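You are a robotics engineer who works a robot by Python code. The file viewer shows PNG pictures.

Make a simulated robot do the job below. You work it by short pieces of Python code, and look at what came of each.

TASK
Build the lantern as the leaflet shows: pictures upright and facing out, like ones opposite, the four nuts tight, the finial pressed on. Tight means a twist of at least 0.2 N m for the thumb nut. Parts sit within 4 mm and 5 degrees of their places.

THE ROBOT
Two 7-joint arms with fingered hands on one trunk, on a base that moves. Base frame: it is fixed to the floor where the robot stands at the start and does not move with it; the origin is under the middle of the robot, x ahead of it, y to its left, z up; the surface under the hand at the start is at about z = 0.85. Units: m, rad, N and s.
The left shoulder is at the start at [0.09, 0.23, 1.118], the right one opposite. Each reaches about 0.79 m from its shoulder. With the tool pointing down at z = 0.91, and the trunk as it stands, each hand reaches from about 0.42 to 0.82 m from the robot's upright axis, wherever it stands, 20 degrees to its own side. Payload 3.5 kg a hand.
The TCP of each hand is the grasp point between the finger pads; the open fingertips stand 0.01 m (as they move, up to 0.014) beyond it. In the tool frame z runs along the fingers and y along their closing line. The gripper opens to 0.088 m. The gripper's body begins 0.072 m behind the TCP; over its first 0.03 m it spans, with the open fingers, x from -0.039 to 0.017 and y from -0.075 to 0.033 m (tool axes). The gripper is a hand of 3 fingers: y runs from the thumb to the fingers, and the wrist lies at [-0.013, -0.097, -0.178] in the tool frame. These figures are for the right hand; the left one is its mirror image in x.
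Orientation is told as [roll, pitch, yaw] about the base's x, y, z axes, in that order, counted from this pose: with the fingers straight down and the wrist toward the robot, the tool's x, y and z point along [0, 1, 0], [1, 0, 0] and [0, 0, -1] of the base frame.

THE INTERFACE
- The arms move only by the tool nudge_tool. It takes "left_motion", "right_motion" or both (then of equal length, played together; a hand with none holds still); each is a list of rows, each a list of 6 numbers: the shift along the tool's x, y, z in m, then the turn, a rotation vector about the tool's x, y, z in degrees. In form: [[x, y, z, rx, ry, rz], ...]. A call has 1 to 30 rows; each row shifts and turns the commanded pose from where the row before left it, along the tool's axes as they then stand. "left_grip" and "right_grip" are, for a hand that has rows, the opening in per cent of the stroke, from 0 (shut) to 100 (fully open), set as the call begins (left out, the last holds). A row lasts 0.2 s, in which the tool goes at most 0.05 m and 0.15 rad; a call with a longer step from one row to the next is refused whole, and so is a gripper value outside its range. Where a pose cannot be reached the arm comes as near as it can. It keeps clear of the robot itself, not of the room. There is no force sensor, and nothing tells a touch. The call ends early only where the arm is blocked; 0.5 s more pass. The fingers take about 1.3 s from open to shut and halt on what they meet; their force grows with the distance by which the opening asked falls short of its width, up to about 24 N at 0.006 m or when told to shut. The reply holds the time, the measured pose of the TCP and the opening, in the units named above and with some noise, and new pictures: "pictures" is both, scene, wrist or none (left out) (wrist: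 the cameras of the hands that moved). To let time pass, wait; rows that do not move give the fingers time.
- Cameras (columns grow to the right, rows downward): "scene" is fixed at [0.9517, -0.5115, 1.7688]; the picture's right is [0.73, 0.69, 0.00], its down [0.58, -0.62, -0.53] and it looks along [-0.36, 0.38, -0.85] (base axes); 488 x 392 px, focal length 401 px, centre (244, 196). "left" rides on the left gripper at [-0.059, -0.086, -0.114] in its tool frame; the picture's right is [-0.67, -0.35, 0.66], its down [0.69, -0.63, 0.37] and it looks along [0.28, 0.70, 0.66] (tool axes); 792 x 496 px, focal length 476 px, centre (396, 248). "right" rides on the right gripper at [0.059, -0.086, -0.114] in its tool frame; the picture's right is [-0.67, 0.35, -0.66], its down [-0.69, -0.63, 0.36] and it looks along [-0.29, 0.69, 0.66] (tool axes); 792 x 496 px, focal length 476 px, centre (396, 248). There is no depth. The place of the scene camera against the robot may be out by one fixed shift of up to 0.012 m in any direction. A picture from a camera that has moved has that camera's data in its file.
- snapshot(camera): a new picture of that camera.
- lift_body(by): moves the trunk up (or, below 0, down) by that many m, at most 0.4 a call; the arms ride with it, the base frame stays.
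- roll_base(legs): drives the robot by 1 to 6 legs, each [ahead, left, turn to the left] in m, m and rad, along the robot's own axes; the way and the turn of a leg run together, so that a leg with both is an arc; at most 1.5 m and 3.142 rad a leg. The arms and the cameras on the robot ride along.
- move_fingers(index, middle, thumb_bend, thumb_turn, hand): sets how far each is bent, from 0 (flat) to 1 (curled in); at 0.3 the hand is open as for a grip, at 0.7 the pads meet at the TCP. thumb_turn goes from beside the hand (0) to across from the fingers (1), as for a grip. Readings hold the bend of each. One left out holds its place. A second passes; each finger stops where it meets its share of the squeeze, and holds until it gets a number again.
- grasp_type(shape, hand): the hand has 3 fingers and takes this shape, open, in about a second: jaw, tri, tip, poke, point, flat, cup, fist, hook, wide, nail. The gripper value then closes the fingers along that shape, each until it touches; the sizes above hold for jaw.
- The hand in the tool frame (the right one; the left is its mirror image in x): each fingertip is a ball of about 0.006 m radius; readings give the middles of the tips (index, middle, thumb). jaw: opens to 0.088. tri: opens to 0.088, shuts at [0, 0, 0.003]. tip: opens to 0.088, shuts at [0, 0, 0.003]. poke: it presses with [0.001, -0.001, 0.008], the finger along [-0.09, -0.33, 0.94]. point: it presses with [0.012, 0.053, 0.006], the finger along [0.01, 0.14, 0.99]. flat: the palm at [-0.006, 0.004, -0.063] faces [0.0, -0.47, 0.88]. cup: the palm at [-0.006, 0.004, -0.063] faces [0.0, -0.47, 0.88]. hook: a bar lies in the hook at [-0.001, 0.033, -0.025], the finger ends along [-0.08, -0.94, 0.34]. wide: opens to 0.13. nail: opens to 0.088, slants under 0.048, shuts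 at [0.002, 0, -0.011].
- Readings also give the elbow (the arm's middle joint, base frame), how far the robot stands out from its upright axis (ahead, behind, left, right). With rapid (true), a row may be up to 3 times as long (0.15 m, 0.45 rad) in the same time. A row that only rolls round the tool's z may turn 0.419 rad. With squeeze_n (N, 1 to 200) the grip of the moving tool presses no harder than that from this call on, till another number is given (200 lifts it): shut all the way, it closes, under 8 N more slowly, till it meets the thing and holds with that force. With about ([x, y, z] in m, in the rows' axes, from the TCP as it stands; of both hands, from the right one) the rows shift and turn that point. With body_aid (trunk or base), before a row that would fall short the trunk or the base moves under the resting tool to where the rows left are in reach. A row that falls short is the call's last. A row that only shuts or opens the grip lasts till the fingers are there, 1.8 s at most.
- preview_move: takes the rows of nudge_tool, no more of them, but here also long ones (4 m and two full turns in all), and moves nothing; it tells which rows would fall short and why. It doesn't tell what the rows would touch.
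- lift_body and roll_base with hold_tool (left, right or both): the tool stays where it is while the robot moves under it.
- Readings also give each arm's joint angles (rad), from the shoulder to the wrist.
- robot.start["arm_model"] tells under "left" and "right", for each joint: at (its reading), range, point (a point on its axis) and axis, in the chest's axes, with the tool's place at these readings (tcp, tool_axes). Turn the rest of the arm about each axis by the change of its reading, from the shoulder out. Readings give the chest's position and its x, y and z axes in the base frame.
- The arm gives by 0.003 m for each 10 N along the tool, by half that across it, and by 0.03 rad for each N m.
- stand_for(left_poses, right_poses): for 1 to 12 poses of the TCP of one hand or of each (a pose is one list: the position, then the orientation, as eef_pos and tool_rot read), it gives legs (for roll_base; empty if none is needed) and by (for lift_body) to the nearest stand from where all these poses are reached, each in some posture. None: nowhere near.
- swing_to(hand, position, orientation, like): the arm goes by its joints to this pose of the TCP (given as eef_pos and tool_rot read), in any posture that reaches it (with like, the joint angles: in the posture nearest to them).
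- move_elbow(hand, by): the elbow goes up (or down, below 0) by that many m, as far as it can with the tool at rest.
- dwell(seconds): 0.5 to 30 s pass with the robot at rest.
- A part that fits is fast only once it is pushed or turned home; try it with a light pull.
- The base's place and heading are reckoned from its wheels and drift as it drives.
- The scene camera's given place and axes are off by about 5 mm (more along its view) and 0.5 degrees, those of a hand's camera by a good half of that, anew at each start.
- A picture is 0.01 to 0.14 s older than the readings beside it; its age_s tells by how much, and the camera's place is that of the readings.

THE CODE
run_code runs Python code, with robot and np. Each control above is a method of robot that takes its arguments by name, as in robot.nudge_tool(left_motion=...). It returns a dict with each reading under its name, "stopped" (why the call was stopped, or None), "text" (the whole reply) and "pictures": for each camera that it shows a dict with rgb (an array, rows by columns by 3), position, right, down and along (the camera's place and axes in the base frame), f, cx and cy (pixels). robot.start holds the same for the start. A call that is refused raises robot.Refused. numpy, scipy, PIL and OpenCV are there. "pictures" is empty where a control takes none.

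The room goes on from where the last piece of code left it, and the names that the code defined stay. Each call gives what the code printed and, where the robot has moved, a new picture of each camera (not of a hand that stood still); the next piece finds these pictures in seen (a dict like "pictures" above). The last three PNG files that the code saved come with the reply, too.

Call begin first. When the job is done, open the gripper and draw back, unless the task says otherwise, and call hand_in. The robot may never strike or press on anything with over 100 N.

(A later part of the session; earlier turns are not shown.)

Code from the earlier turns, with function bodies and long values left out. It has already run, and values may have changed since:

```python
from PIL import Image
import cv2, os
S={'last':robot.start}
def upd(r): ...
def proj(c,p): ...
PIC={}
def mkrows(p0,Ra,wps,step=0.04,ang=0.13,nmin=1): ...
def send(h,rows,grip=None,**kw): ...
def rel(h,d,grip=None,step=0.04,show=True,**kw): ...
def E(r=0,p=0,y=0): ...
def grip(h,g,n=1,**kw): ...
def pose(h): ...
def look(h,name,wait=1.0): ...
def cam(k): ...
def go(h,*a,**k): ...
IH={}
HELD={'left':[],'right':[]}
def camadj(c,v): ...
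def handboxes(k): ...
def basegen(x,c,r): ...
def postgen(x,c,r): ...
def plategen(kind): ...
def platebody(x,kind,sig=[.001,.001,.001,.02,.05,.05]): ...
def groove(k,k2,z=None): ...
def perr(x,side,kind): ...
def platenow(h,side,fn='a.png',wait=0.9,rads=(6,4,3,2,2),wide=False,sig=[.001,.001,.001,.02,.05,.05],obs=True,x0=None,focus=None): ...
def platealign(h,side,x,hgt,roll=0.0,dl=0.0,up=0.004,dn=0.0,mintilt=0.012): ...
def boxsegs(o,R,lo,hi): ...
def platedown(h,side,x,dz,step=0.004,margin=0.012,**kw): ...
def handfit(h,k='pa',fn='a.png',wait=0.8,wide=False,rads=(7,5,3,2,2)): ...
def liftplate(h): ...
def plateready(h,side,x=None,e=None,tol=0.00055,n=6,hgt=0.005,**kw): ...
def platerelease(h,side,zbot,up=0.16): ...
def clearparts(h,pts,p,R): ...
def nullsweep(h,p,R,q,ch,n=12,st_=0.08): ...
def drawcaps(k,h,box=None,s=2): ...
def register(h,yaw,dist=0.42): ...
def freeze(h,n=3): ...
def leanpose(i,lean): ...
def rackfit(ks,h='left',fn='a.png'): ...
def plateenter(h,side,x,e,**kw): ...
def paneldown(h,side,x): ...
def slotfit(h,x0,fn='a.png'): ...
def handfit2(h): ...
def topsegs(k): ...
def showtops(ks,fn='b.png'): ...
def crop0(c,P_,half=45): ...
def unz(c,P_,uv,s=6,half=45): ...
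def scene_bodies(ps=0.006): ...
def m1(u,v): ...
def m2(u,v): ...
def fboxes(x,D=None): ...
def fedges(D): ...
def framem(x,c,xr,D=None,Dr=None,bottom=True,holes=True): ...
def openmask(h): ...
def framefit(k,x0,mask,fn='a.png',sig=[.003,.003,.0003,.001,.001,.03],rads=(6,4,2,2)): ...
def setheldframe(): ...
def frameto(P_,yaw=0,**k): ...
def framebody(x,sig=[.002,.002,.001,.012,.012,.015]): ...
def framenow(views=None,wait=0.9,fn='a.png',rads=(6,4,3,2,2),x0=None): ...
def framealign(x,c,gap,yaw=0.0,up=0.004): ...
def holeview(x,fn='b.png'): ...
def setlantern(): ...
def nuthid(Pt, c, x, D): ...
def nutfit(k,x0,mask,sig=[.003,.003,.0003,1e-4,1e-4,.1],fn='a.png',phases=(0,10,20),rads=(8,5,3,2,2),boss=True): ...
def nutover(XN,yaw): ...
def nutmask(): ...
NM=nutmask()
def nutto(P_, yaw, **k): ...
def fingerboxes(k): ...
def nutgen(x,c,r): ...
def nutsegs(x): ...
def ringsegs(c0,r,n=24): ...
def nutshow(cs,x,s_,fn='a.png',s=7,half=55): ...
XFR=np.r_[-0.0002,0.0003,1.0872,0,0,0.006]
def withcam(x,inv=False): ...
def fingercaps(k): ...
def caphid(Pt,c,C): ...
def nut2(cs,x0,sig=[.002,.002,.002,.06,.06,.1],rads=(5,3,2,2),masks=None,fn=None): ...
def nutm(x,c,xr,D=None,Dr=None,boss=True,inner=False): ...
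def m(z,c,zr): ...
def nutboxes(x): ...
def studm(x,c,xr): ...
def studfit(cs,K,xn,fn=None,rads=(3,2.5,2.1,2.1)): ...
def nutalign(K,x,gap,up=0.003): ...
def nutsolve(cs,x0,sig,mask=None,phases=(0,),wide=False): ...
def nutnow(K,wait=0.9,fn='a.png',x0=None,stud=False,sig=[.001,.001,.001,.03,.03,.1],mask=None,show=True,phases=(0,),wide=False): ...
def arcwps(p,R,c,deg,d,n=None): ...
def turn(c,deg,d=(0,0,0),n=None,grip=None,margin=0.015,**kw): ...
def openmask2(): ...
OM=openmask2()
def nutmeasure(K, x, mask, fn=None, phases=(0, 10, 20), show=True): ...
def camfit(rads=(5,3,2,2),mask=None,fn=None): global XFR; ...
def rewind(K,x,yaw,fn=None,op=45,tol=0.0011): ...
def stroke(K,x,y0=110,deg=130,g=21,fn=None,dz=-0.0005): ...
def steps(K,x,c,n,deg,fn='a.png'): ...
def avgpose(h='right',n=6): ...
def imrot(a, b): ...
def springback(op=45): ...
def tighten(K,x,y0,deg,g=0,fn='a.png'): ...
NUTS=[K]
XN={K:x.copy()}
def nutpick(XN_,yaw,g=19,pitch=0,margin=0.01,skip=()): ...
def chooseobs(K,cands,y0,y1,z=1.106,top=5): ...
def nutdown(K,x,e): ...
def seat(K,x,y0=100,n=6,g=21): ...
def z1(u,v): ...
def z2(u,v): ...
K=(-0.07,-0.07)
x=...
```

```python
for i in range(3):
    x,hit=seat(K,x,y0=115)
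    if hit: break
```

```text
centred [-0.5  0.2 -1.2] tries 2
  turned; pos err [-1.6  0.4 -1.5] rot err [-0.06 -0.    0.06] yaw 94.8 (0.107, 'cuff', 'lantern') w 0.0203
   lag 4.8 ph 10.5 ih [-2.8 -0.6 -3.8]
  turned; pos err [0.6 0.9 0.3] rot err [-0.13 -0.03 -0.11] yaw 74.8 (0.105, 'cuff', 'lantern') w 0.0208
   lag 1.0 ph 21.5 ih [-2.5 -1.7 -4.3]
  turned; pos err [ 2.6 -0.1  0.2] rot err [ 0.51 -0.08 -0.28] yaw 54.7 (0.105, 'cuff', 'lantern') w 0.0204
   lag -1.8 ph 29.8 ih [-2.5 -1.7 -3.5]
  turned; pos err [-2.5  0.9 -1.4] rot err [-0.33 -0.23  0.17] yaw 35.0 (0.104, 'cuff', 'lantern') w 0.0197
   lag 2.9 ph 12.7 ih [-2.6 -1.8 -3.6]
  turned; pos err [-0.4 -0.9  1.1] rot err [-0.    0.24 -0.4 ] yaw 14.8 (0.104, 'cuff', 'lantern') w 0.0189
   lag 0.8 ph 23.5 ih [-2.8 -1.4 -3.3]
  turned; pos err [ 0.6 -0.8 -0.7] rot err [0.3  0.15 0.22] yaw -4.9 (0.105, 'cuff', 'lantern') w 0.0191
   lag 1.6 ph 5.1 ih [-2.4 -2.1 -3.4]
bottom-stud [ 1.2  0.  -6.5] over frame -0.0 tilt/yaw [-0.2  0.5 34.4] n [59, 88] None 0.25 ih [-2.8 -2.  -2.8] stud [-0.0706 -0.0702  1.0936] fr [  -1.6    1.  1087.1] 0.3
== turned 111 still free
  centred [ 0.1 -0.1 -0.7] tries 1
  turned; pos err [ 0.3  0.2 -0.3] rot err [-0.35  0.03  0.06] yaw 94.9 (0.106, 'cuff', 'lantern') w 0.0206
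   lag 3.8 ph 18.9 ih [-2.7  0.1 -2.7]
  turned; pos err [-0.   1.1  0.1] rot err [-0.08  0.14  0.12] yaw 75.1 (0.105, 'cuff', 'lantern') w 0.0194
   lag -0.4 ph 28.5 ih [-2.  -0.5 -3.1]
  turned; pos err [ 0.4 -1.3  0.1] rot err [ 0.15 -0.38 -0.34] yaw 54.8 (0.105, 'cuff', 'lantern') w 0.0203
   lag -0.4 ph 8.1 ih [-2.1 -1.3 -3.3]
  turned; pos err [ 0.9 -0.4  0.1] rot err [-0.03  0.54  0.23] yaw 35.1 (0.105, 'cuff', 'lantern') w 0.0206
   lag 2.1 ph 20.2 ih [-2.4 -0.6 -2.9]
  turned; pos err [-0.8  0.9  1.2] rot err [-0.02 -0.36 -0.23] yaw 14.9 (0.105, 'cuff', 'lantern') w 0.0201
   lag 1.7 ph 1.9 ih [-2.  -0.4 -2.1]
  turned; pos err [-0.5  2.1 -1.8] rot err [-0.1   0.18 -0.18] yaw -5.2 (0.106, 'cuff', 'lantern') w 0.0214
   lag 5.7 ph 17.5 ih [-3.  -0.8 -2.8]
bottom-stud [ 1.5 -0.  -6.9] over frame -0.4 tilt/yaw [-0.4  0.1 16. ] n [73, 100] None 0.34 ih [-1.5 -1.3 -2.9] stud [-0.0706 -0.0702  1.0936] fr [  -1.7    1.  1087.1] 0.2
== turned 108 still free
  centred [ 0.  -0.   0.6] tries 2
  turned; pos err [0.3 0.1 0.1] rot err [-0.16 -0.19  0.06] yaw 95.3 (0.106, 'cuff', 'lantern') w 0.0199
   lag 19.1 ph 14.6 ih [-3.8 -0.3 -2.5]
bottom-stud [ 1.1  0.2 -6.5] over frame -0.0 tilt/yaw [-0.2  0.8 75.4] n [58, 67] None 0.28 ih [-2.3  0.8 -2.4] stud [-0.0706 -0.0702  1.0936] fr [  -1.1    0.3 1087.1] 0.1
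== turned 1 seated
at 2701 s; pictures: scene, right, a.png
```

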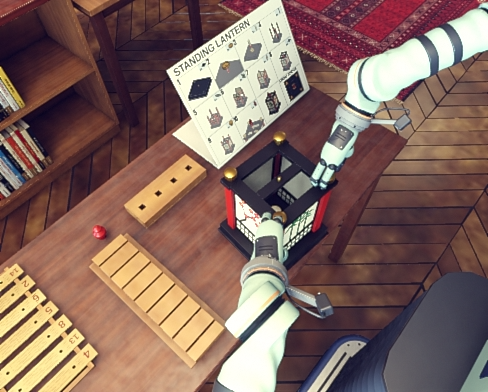

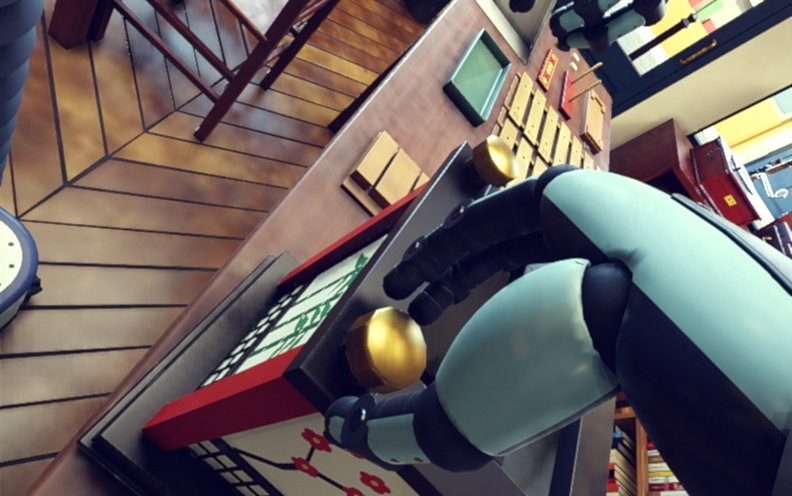

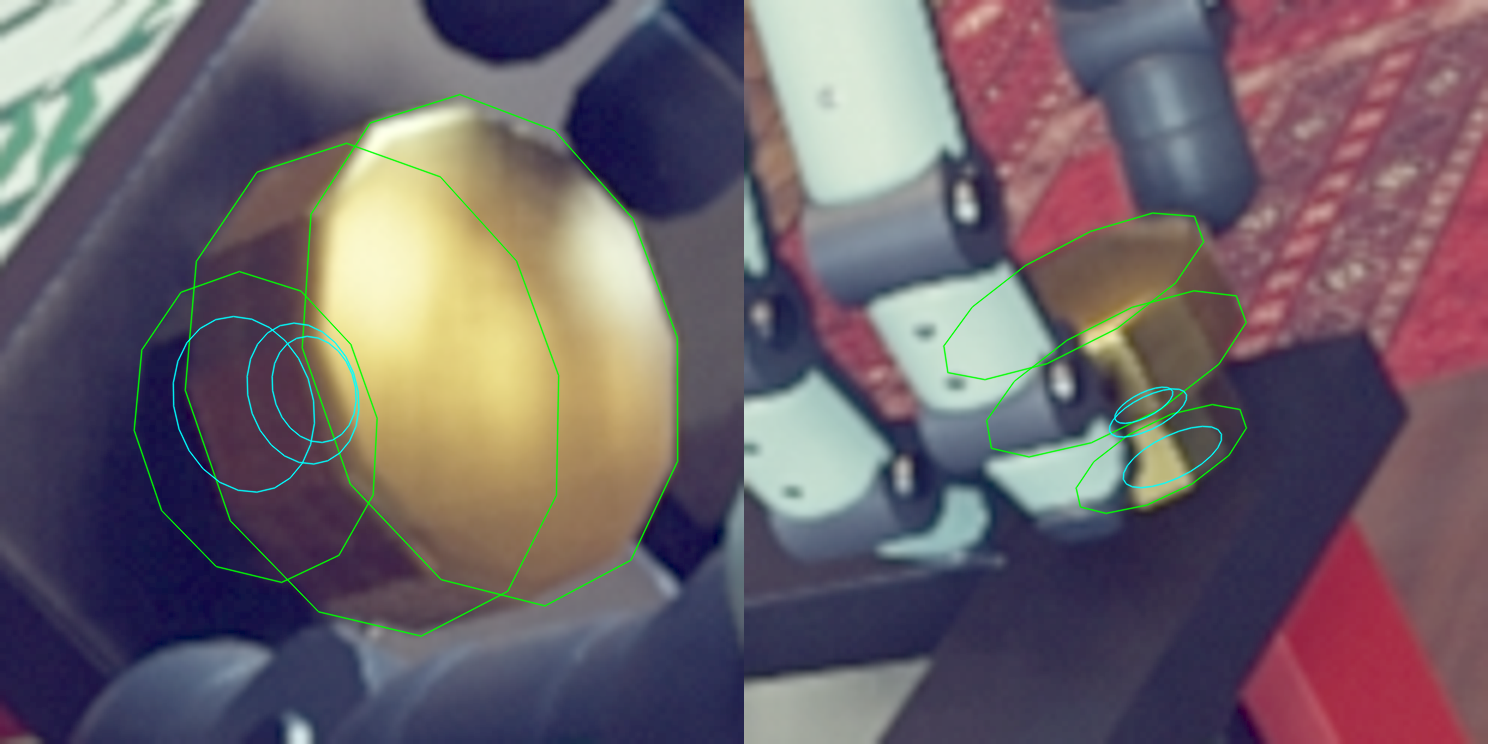

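```python
XN[K]=x.copy();NUTS.append(K);setlantern()
NT=np.array([-0.001,0.0006,-0.0025])
TL={k:[] for k in XN}
def tight2(K,x,y0,deg,g=14,fn='a.png'):
    ph0=np.degrees(x[5]);c=rewind(K,x,y0);upd(robot.nudge_tool(right_motion=[[0]*6]*3,right_grip=g,squeeze_n=200))
    look('right','g0',0.3);look('left','h0',0);f0=dict(S['last'])
    turn(c[:3],-deg,[0,0,0],n=int(np.ceil(deg/3)));look('left','h1',0);f1=dict(S['last']);T=springback()
    for f in (f0,f1): print('   ',{k[6:]:np.round(v,4).tolist() for k,v in f.items() if k.startswith('right_') and ('finger' in k or 'bend' in k or 'tip' in k)})
    x0=x.copy();x0[5]=np.radians((ph0-deg/2)%30);x,e=nutmeasure(K,x0,OM,fn=fn)
    d=(ph0-np.degrees(x[5])+3)%30-3;TL[K].append((deg,g,round(d,1),round(T,2)));XN[K]=x.copy()
    print('== nut turned (mod 30) %.1f of %.0f'%(d,deg),'camL',(S['cacc'][6:]*1000).round(1))
    ims=[np.asarray(PIC[k]['rgb'],np.uint8)[230:470,280:520] for k in ('g0','s1')]
    u=proj(cam('h1'),x[:3]).ravel().astype(int);u0,v0=np.clip(u[0]-60,0,792-120),np.clip(u[1]-60,0,496-120)
    ims=[cv2.resize(i,(600,600),interpolation=cv2.INTER_CUBIC) for i in ims+[np.asarray(PIC[k]['rgb'],np.uint8)[v0:v0+120,u0:u0+120] for k in ('h0','h1')]]
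    Image.fromarray(np.vstack([np.hstack(ims[:2]),np.hstack(ims[2:])])).save('b.png')
    return x,T
print([k for k in S['last']])
```

```text
['stopped', 'text', 't', 'left_eef_pos', 'left_tool_rot', 'left_grip_width', 'left_shape', 'left_bend', 'left_fingertips', 'left_joint angles', 'left_elbow', 'right_eef_pos', 'right_tool_rot', 'right_grip_width', 'right_shape', 'right_bend', 'right_fingertips', 'right_joint angles', 'right_elbow', 'trunk travel left (down, up)', 'robot x, y, heading', 'stands out', 'chest position', 'chest axes', 'pictures']
at 2701 s; pictures: none, as the robot has not moved
```

```python
x,T=tight2(K,x,30,25,g=14)
```

```text
centred [ 0.4 -0.9  0.2] tries 1
  turned; pos err [-1.3  0.6 -0.1] rot err [-0.04  0.4   0.13] yaw 5.2 (0.092, 'cuff', 'lantern') w 0.018
  spring back mrad [-0.1 -0.4 -2.3] [-0.2 -0.1 -4. ] mm [ 0.  -0.2 -0. ] 90 0.05 => torque 0.08 0.13
    {'bend': [0.61, 0.62, 0.62, 1.0], 'fingertips': [[0.0063, 0.0156, 0.0028], [-0.0102, 0.015, 0.0029], [-0.0005, -0.0153, 0.0029]]}
    {'bend': [0.62, 0.62, 0.62, 1.0], 'fingertips': [[0.0063, 0.0156, 0.0028], [-0.0093, 0.0156, 0.0033], [-0.0011, -0.0145, 0.002]]}
bottom-stud [ 0.7  0.8 -6. ] over frame 0.5 tilt/yaw [-0.2  0.6 25.5] n [78, 107] None 0.41 ih [-0.8  0.4 -2. ] stud [-0.0706 -0.0702  1.0936] fr [  -1.3    0.  1087.1] 0.2
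== nut turned (mod 30) 19.9 of 25 camL [-0.9 -0.2  0.5  1.3 -0.1  0.3]
at 2712 s; pictures: scene, right, a.png, b.png
```

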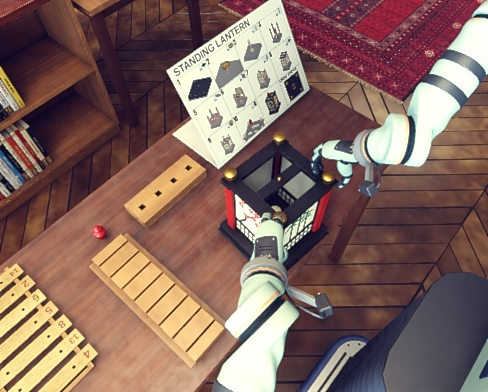

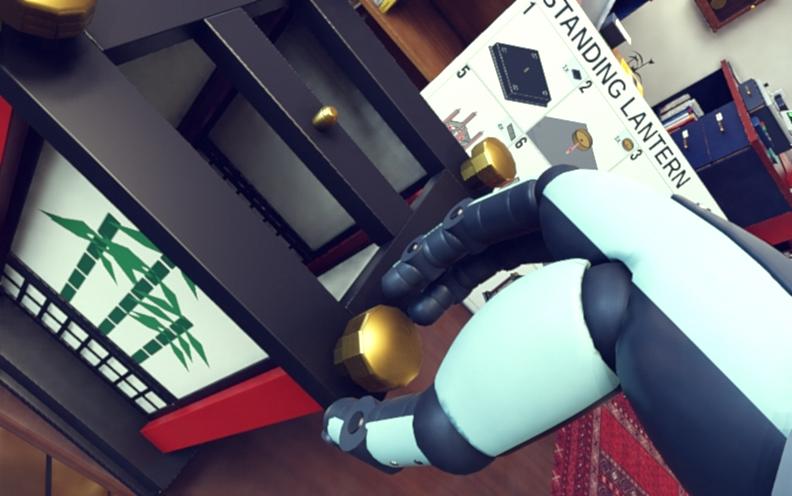

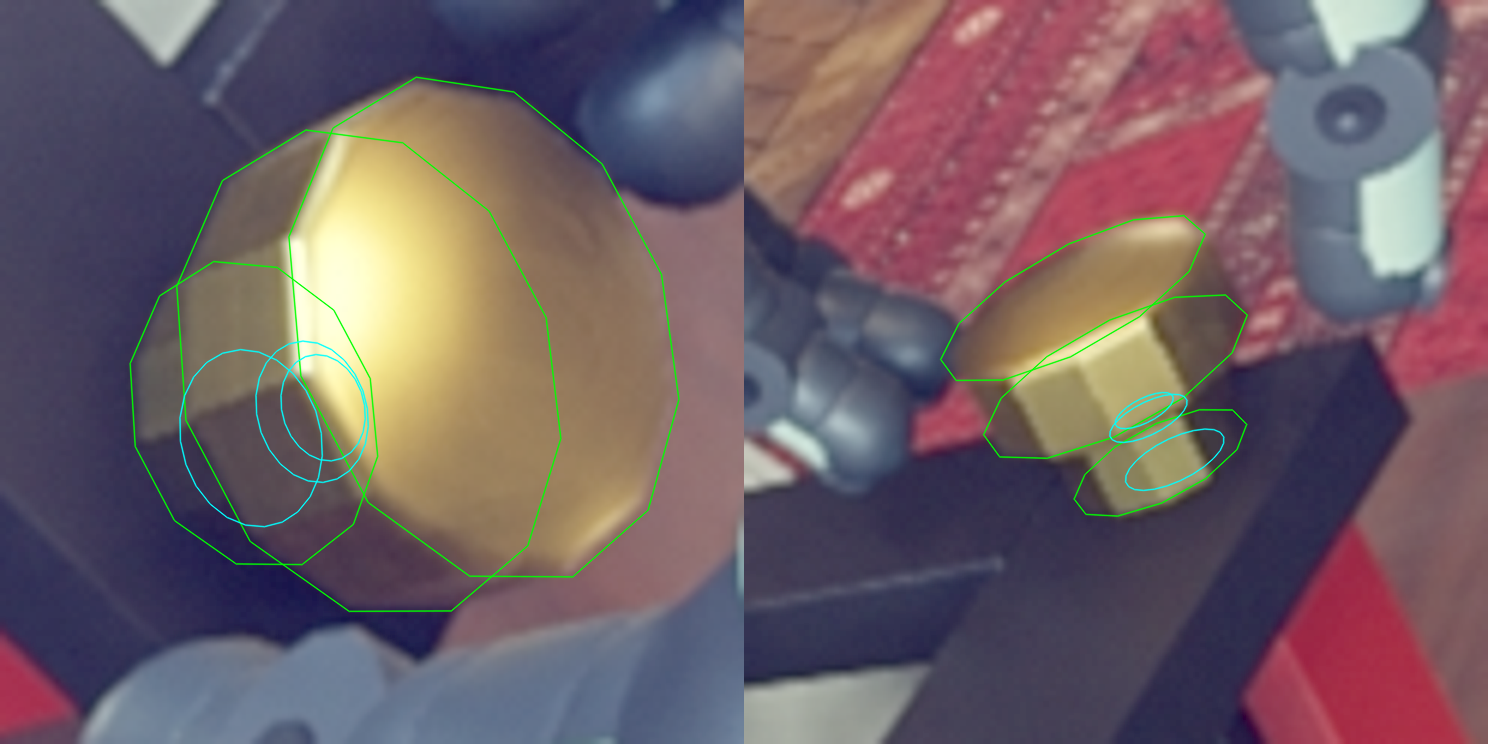

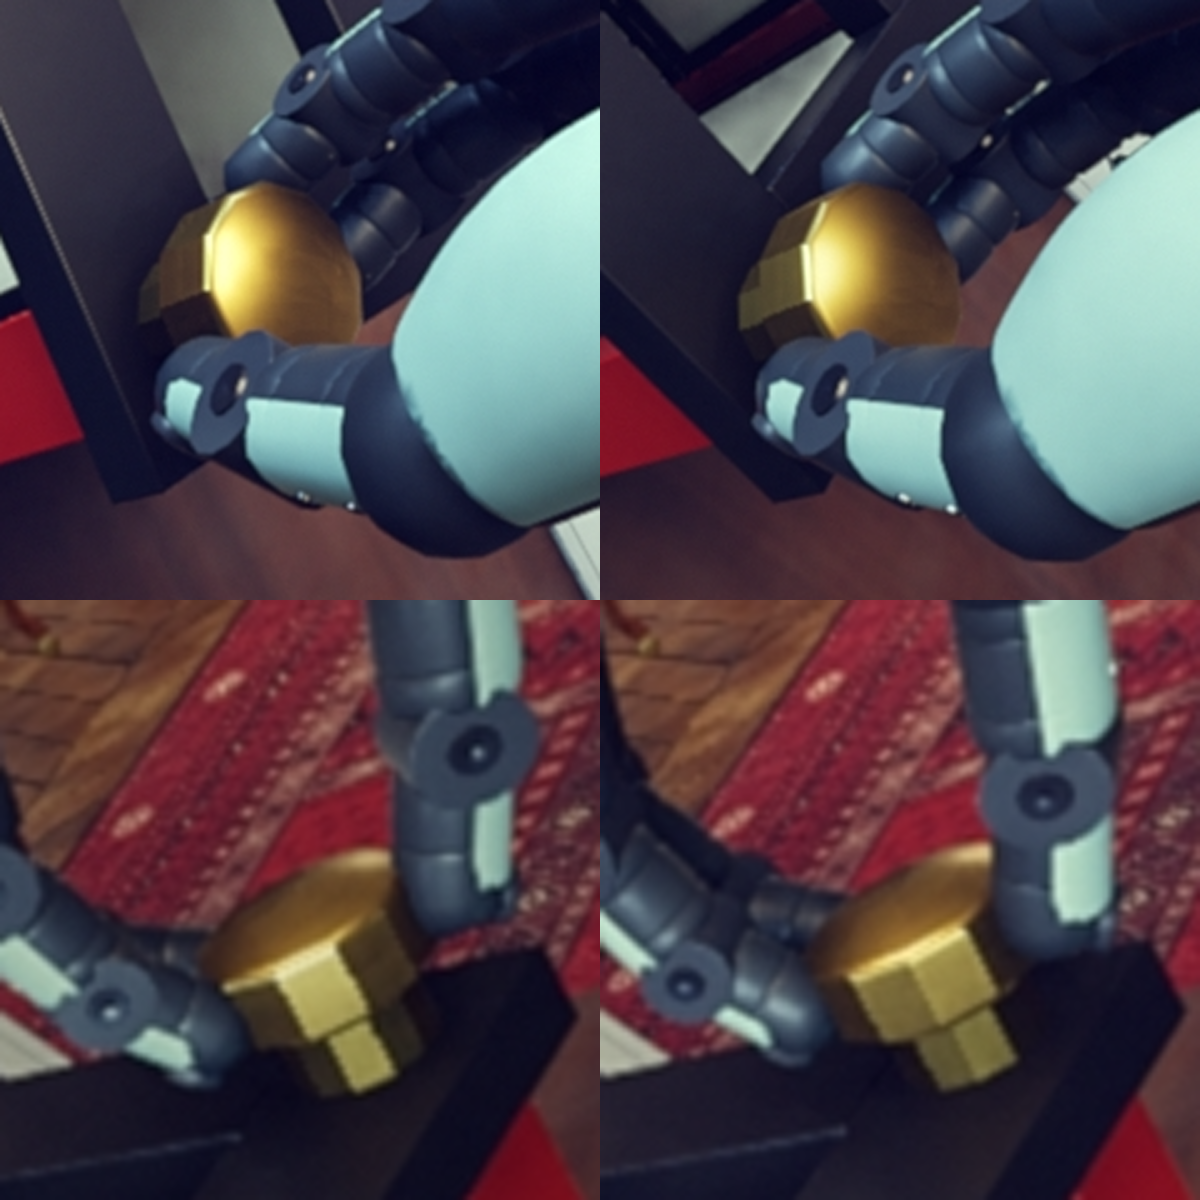

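```python
x,T=tight2(K,x,30,25,g=14,fn=None)
```

```text
centred [ 0.4 -0.2 -0. ] tries 1
  turned; pos err [-1.   0.6  1. ] rot err [0.04 0.18 0.48] yaw 5.3 (0.091, 'cuff', 'lantern') w 0.0177
  spring back mrad [-0.8 -0.1 -8.8] [ 0.1 -0.  -3.9] mm [ 0.4 -0.4 -0.2] 84 0.03 => torque 0.29 0.13
    {'bend': [0.61, 0.62, 0.6, 1.0], 'fingertips': [[0.0057, 0.0157, 0.003], [-0.0087, 0.0149, 0.0032], [-0.0008, -0.017, 0.0023]]}
    {'bend': [0.62, 0.62, 0.6, 1.0], 'fingertips': [[0.0053, 0.0152, 0.0025], [-0.0097, 0.0147, 0.0033], [-0.0032, -0.0159, 0.0019]]}
bottom-stud [ 0.6  0.6 -6.2] over frame 0.3 tilt/yaw [-0.5  0.7 13.4] n [74, 110] None 0.44 ih [ 0.1  0.  -2.6] stud [-0.0706 -0.0702  1.0936] fr [  -1.5   -0.1 1087.1] 0.3
== nut turned (mod 30) 12.0 of 25 camL [-0.9  0.1  0.9  1.2 -0.6  0.9]
at 2723 s; pictures: scene, b.png
```

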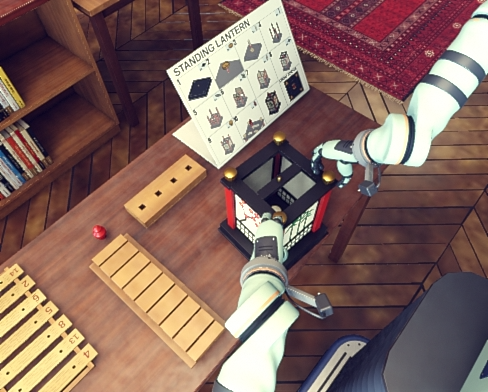

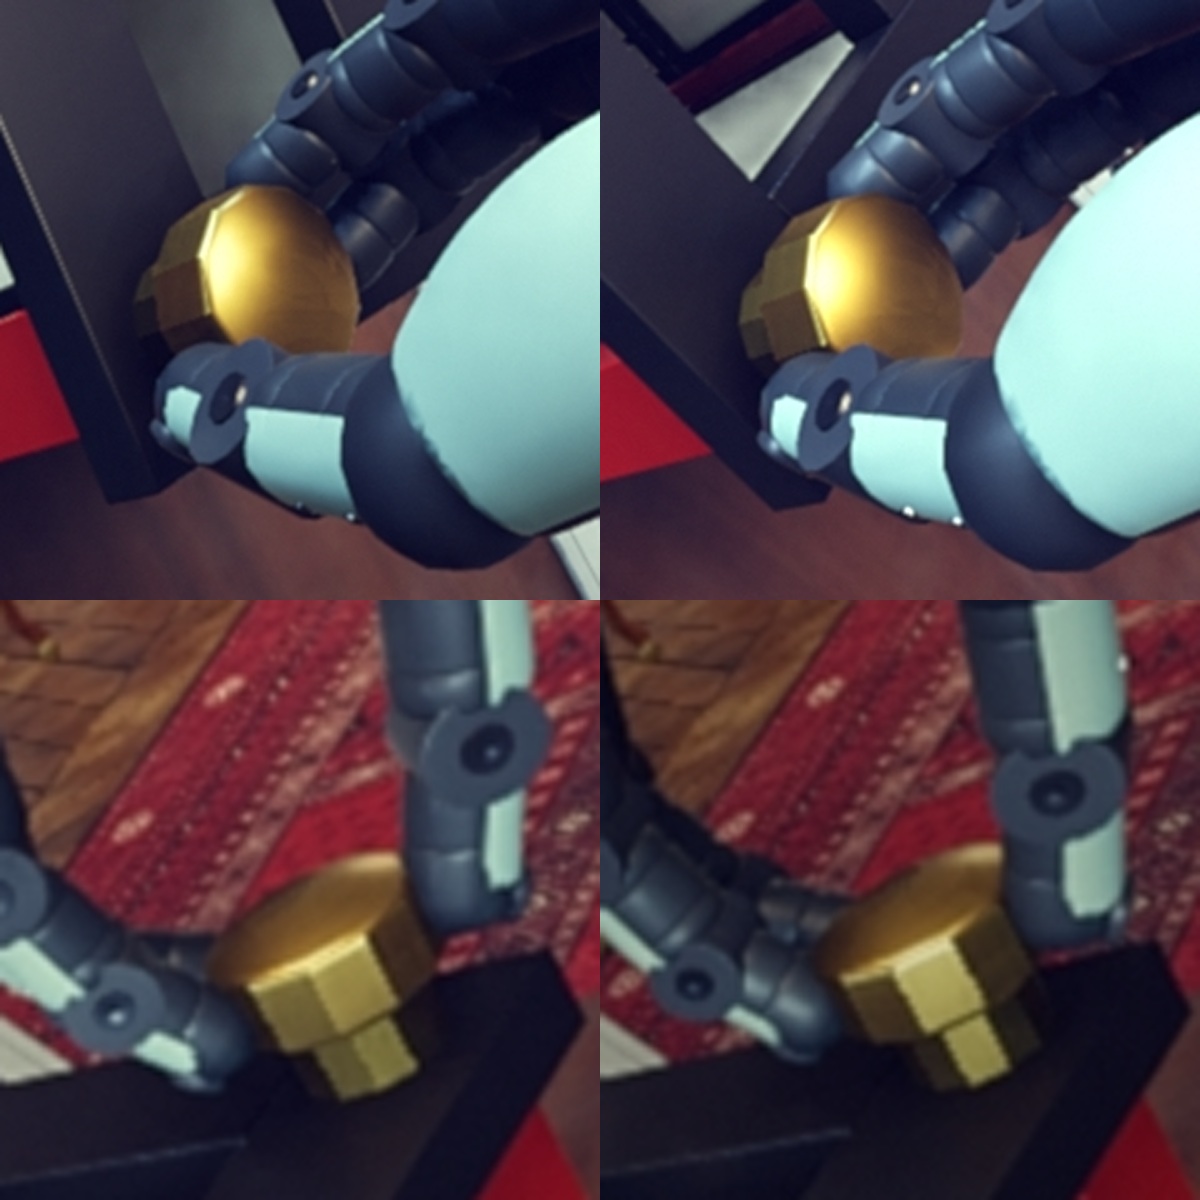

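```python
x,T=tight2(K,x,30,25,g=12,fn=None)
```

```text
centred [-0.  -0.4  0.8] tries 1
  turned; pos err [ 2.8  1.6 -0.1] rot err [ 0.07 -0.17 -0.04] yaw 5.0 (0.093, 'cuff', 'lantern') w 0.0091
  spring back mrad [-1.2  2.1 -0.9] [-1.7  1.9  0.6] mm [ 0.3 -0.5 -0.2] 94 0.04 => torque 0.03 -0.02
    {'bend': [0.66, 0.61, 0.6, 1.0], 'fingertips': [[0.0077, 0.0112, 0.003], [-0.0103, 0.0155, 0.0033], [-0.0032, -0.0154, 0.0022]]}
    {'bend': [0.65, 0.62, 0.67, 0.97], 'fingertips': [[0.0047, 0.0108, 0.0029], [-0.0102, 0.0134, 0.0043], [0.0074, -0.0092, 0.0021]]}
bottom-stud [ 1.1  0.  -6.9] over frame -0.4 tilt/yaw [-0.1 -0.1 27. ] n [65, 102] None 0.25 ih [-2.3 -1.6 -1.5] stud [-0.0706 -0.0702  1.0936] fr [  -1.8    0.9 1087.1] 0.1
== nut turned (mod 30) 16.4 of 25 camL [-0.2  0.1 -0.2 -0.6  0.3 -0.2]
at 2733 s; pictures: scene, b.png
```

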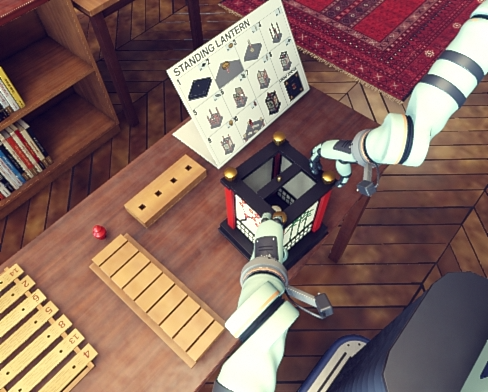

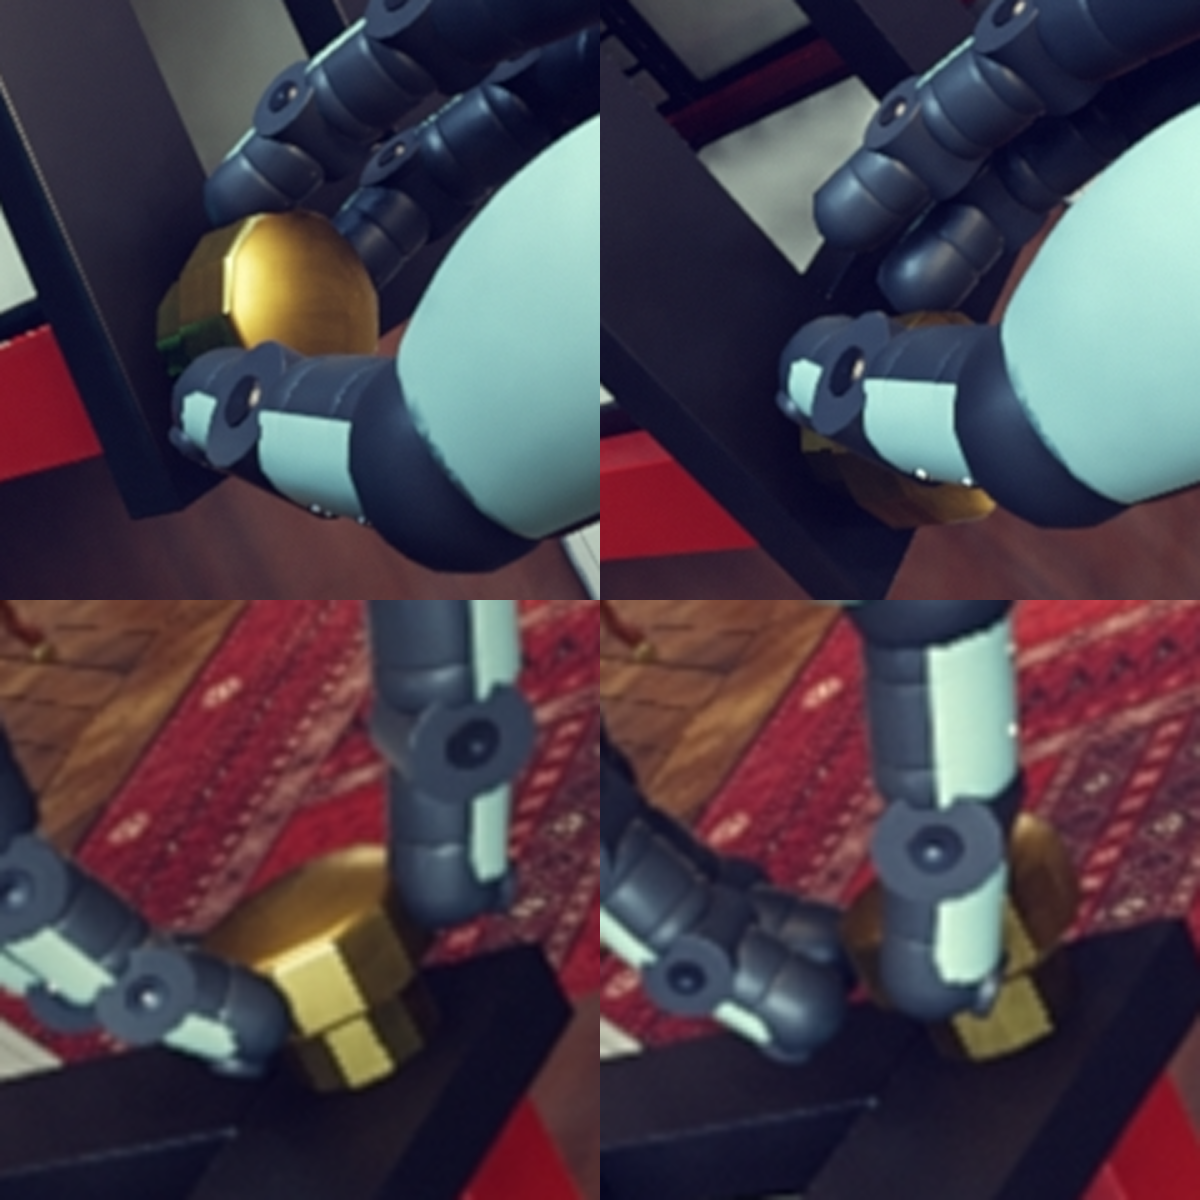

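```python
NT=np.array([0.0008,0.0006,-0.0025])
x,T=tight2(K,x,30,18,g=14,fn=None)
```

```text
centred [-0.1 -0.2 -0.6] tries 2
  turned; pos err [0.6 1.4 0.1] rot err [0.4  0.03 0.52] yaw 12.0 (0.092, 'cuff', 'lantern') w 0.0155
  spring back mrad [-1.4  1.6 -4.4] [-0.5  0.3 -5.9] mm [-0.  -0.1 -0.1] 79 0.04 => torque 0.15 0.20
    {'bend': [0.6, 0.64, 0.61, 1.0], 'fingertips': [[0.0061, 0.0163, 0.0035], [-0.0098, 0.0127, 0.0026], [0.0002, -0.016, 0.002]]}
    {'bend': [0.61, 0.62, 0.61, 1.0], 'fingertips': [[0.0065, 0.015, 0.0039], [-0.0089, 0.0139, 0.0028], [-0.0045, -0.0161, 0.0024]]}
bottom-stud [ 1.1 -0.2 -7. ] over frame -0.5 tilt/yaw [-0.3 -0.2 27.2] n [77, 106] None 0.25 ih [ 1.2  1.5 -2.4] stud [-0.0706 -0.0702  1.0936] fr [  -1.8    0.9 1087.1] 0.2
== nut turned (mod 30) -0.2 of 18 camL [-0.8  0.4  0.3 -1.4  1.3  0.4]
at 2744 s; pictures: scene, right, b.png
```

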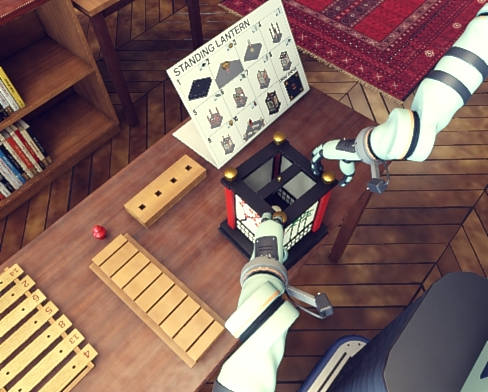

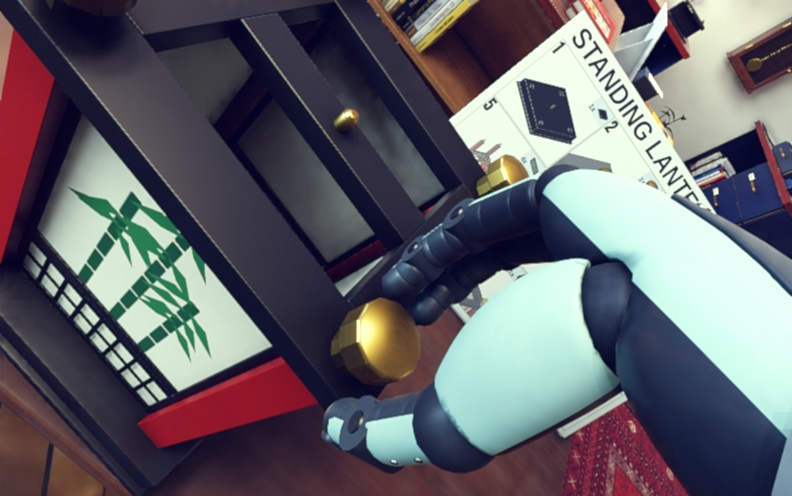

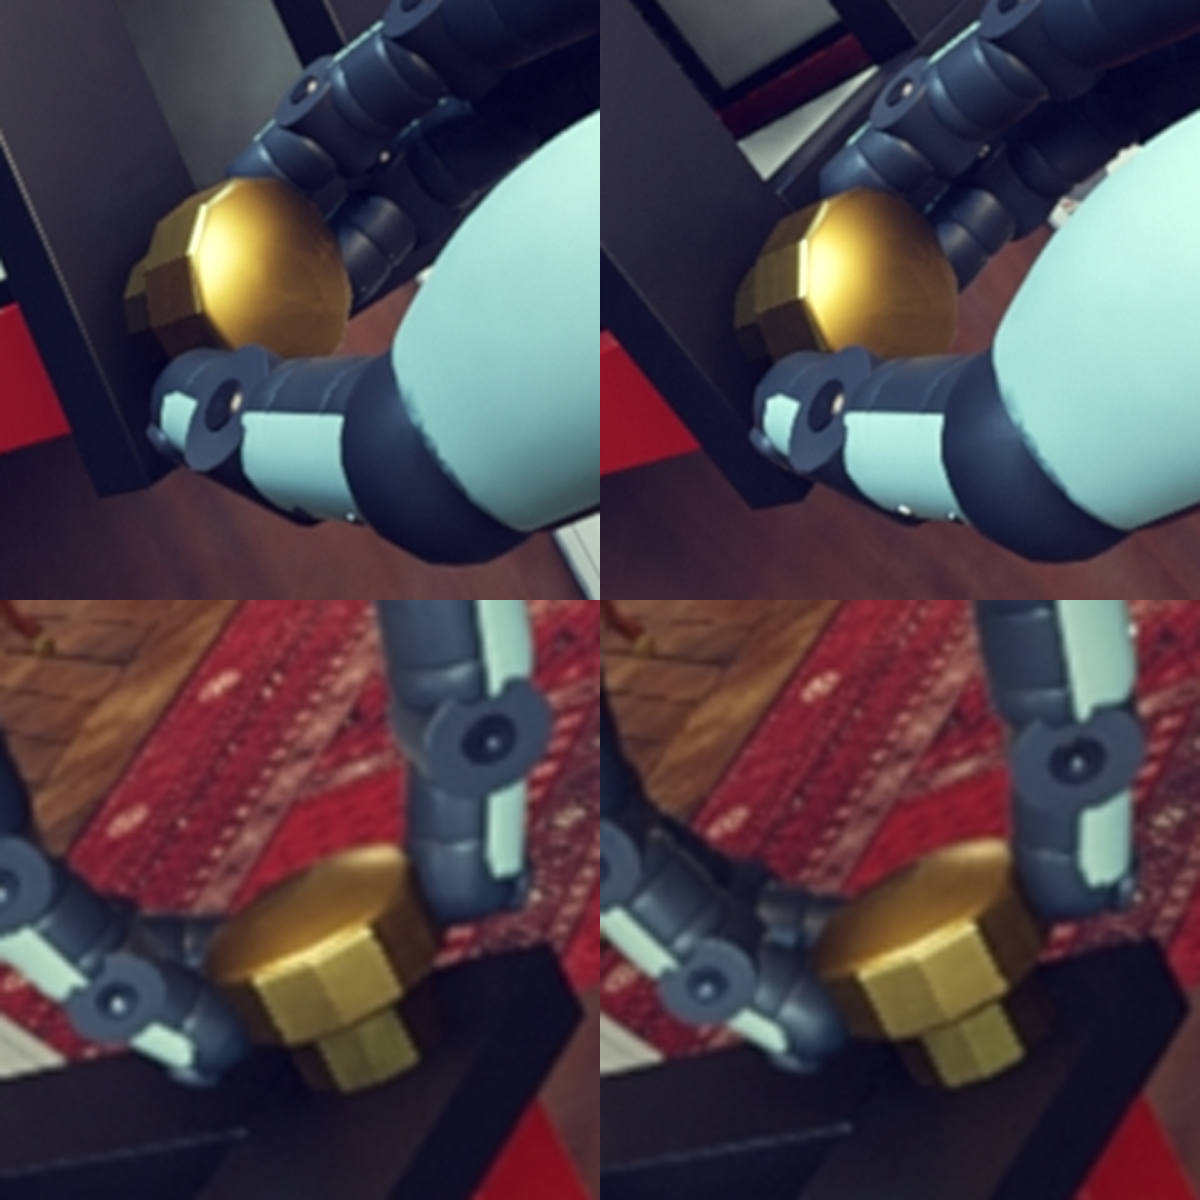

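```python
def tips():
    a=[]
    for i in range(3): upd(robot.nudge_tool(right_motion=[[0]*6]));a.append(S['last']['right_fingertips'])
    return np.mean(a,0)*1000
def tight3(K,x,y0,steps_,g=14,fn='a.png'):
    c=rewind(K,x,y0);upd(robot.nudge_tool(right_motion=[[0]*6]*3,right_grip=g,squeeze_n=200));xw=x.copy()
    x,e=nutmeasure(K,x,NM,phases=(0,),show=False,fn=None);ph=np.degrees(x[5]);tot=0;ims=[np.asarray(PIC['pa']['rgb'],np.uint8)[250:450,300:500]]
    print('   pinch: ih',(IH['right'][0]*1000).round(1),'tips',(np.array(S['last']['right_fingertips'])[:,:2]*1000).round(1).tolist(),'ph %.1f'%(ph%30))
    pc,Rc=pose('right');a=0
    for d in steps_:
        a+=d
        # commanded pose is turned about the nut axis
        p,R=pose('right');w=arcwps(p,R,c[:3],-d,[0,0,0],int(np.ceil(d/3)));r=send('right',mkrows(p,R,w,0.04,0.149))
        x0=xw.copy();x0[5]=np.radians((ph-d/2)%30);x,e=nutmeasure(K,x0,NM,phases=(0,10,20),show=False,fn=None)
        dd=(ph-np.degrees(x[5])+6)%30-6;ph=np.degrees(x[5]);tot+=dd;t=np.array(S['last']['right_fingertips'])*1000
        print('   hand %d nut %.1f (+%.1f) ih'%(a,tot,dd),(IH['right'][0]*1000).round(1),'tips',t[:,:2].round(1).tolist(),'fr',(XFR[:2]*1000).round(1),np.degrees(XFR[5]).round(1))
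        ims.append(np.asarray(PIC['pa']['rgb'],np.uint8)[250:450,300:500])
        if r['stopped'] or abs(IH['right'][0][0]-0.0)>0.0035: break
    T=springback();x0=xw.copy();x0[5]=x[5];x,e=nutmeasure(K,x0,OM,fn=fn)
    d=(np.degrees(xw[5]-x[5])-tot+15)%30-15+tot;TL[K].append((a,g,round(d,1),round(T,2)));XN[K]=x.copy();print('== nut turned %.1f of %d'%(d,a),TL[K])
    ims=[cv2.resize(i,(400,400),interpolation=cv2.INTER_CUBIC) for i in ims][:8];ims+=[ims[0]*0]*(8-len(ims))
    Image.fromarray(np.vstack([np.hstack(ims[:4]),np.hstack(ims[4:])])).save('b.png');return x,T
x,T=tight3(K,x,40,[18,6,6,6],g=14,fn=None)
```

```text
centred [-0.1  0.4 -0.9] tries 2
   pinch: ih [ 0.2  0.8 -3.6] tips [[3.3, 17.2], [-9.5, 14.4], [-0.6, -15.4]] ph 26.5
   hand 18 nut 0.3 (+0.3) ih [ 1.1  0.9 -3.1] tips [[7.8, 15.5], [-9.6, 13.6], [-2.3, -15.3]] fr [-1.8  0.9] 0.1
   hand 24 nut 5.0 (+4.7) ih [ 1.4  1.1 -3. ] tips [[7.0, 16.3], [-9.6, 13.6], [-2.3, -15.3]] fr [-1.8  1. ] 0.1
   hand 30 nut 10.2 (+5.2) ih [ 1.6  0.8 -3.2] tips [[7.0, 16.3], [-9.6, 13.6], [-1.2, -14.7]] fr [-1.1 -0. ] 0.0
   hand 36 nut 15.9 (+5.7) ih [ 1.6  0.7 -3.5] tips [[7.0, 16.3], [-9.6, 13.6], [-1.2, -14.7]] fr [-1.4 -0.2] 0.0
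  spring back mrad [ -0.8   0.3 -10.1] [ -0.8   0.3 -10.1] mm [ 0.4 -0.3 -0.2] 84 0.02 => torque 0.34 0.34
bottom-stud [ 0.6  0.7 -6.1] over frame 0.4 tilt/yaw [-0.1  0.3 13. ] n [70, 104] None 0.49 ih [ 0.8  0.7 -2.9] stud [-0.0706 -0.0702  1.0936] fr [  -1.3   -0.3 1087.1] 0.1
== nut turned 14.2 of 36 [(25, 14, np.float64(19.9), np.float64(0.08)), (25, 14, np.float64(12.0), np.float64(0.29)), (25, 12, np.float64(16.4), np.float64(0.03)), (18, 14, np.float64(-0.2), np.float64(0.15)), (36, 14, np.float64(14.2), np.float64(0.34))]
at 2762 s; pictures: scene, right, b.png
```

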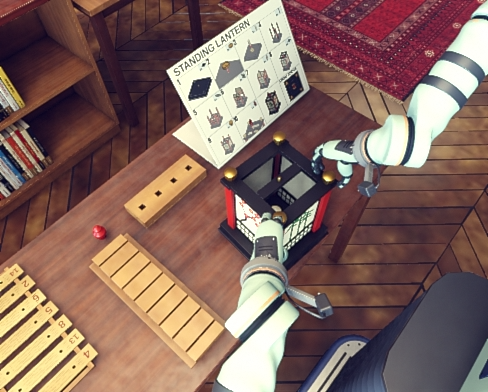

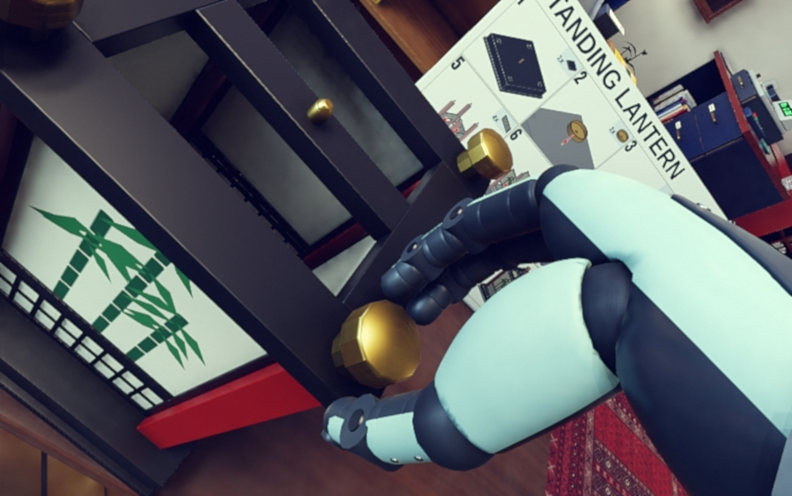

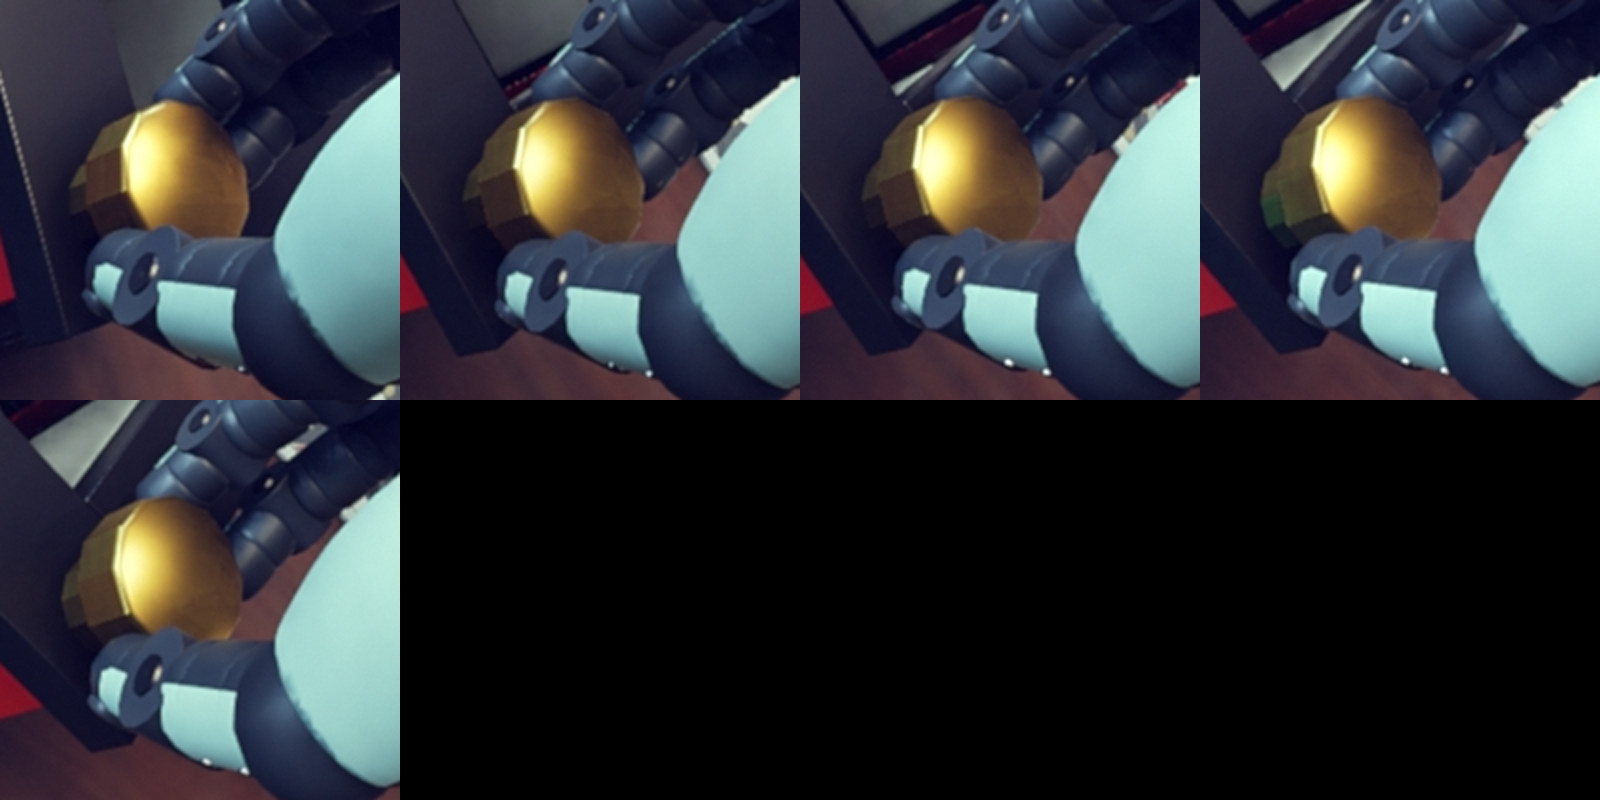

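```python
def visit(K,yaw):
    HELD['right']=[]
    if S['last']['right_grip_width']<0.035: grip('right',45,n=2)
    p,R=pose('right')
    if p[2]<1.14: rel('right',[0,0,1.15-p[2]],step=0.012,show=False)
    x=XN[K].copy();x[3:5]=0;Rt=E(0,0,yaw)
    go('right',np.r_[(x[:3]-Rt@NT)[:2],1.15],Rt,margin=0.015,step=0.025)
    go('right',x[:3]-Rt@NT+[0,0,0.014],Rt,margin=0.015,step=0.012,skip=(('palm','lantern'),))
    x,e=nutmeasure(K,x,OM,fn='a.png');d=IH['right'][0]-NT;dw=pose('right')[1]@d;print('offset',(dw*1000).round(1))
    rel('right',[dw[0]*0.9,dw[1]*0.9,0],step=0.003,show=False)
    x,e=nutmeasure(K,x,OM,fn='a.png');d=IH['right'][0]-NT;dw=pose('right')[1]@d;print('offset',(dw*1000).round(1))
    return x,dw
K=(0.07,-0.07);x,dw=visit(K,55)
```

```text
right t 2765.3 p [ 0.0732 -0.076   1.1514] rpy [ 0.1  0.2 55. ] w 0.0388 q [ 1.68  0.98 -1.62  1.46  2.14 -0.85  0.11] stop None
   err mm [ 1.8 -2.2  1.4] deg [-0.1  0.2  0. ] clear (0.097, 'palm', 'lantern')
right t 2766.3 p [ 0.0714 -0.0728  1.1175] rpy [ 0.   0.1 54.9] w 0.0388 q [ 1.62  0.96 -1.63  1.46  2.07 -0.78  0.11] stop None
   err mm [ 0.1  1.1 -2.1] deg [-0.1  0.1 -0.1] clear (0.105, 'cuff', 'lantern')
bottom-stud [-0.9 -0.2 -5.4] over frame 0.4 tilt/yaw [ -0.1   0.6 -16.2] n [74, 111] None 0.38 ih [2.4 1.1 9.5] stud [ 0.0705 -0.07    1.0929] fr [  -1.1    0.5 1087.1] 0.2
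offset [ -1.    1.3 -12. ]
bottom-stud [-0.9 -0.2 -5.4] over frame 0.5 tilt/yaw [ -0.2   0.6 -15.8] n [77, 106] None 0.42 ih [0.8 0.6 9.8] stud [ 0.0705 -0.07    1.0929] fr [  -1.2    0.4 1087.1] 0.2
offset [  0.   -0.  -12.3]
at 2769 s; pictures: scene, right, a.png
```

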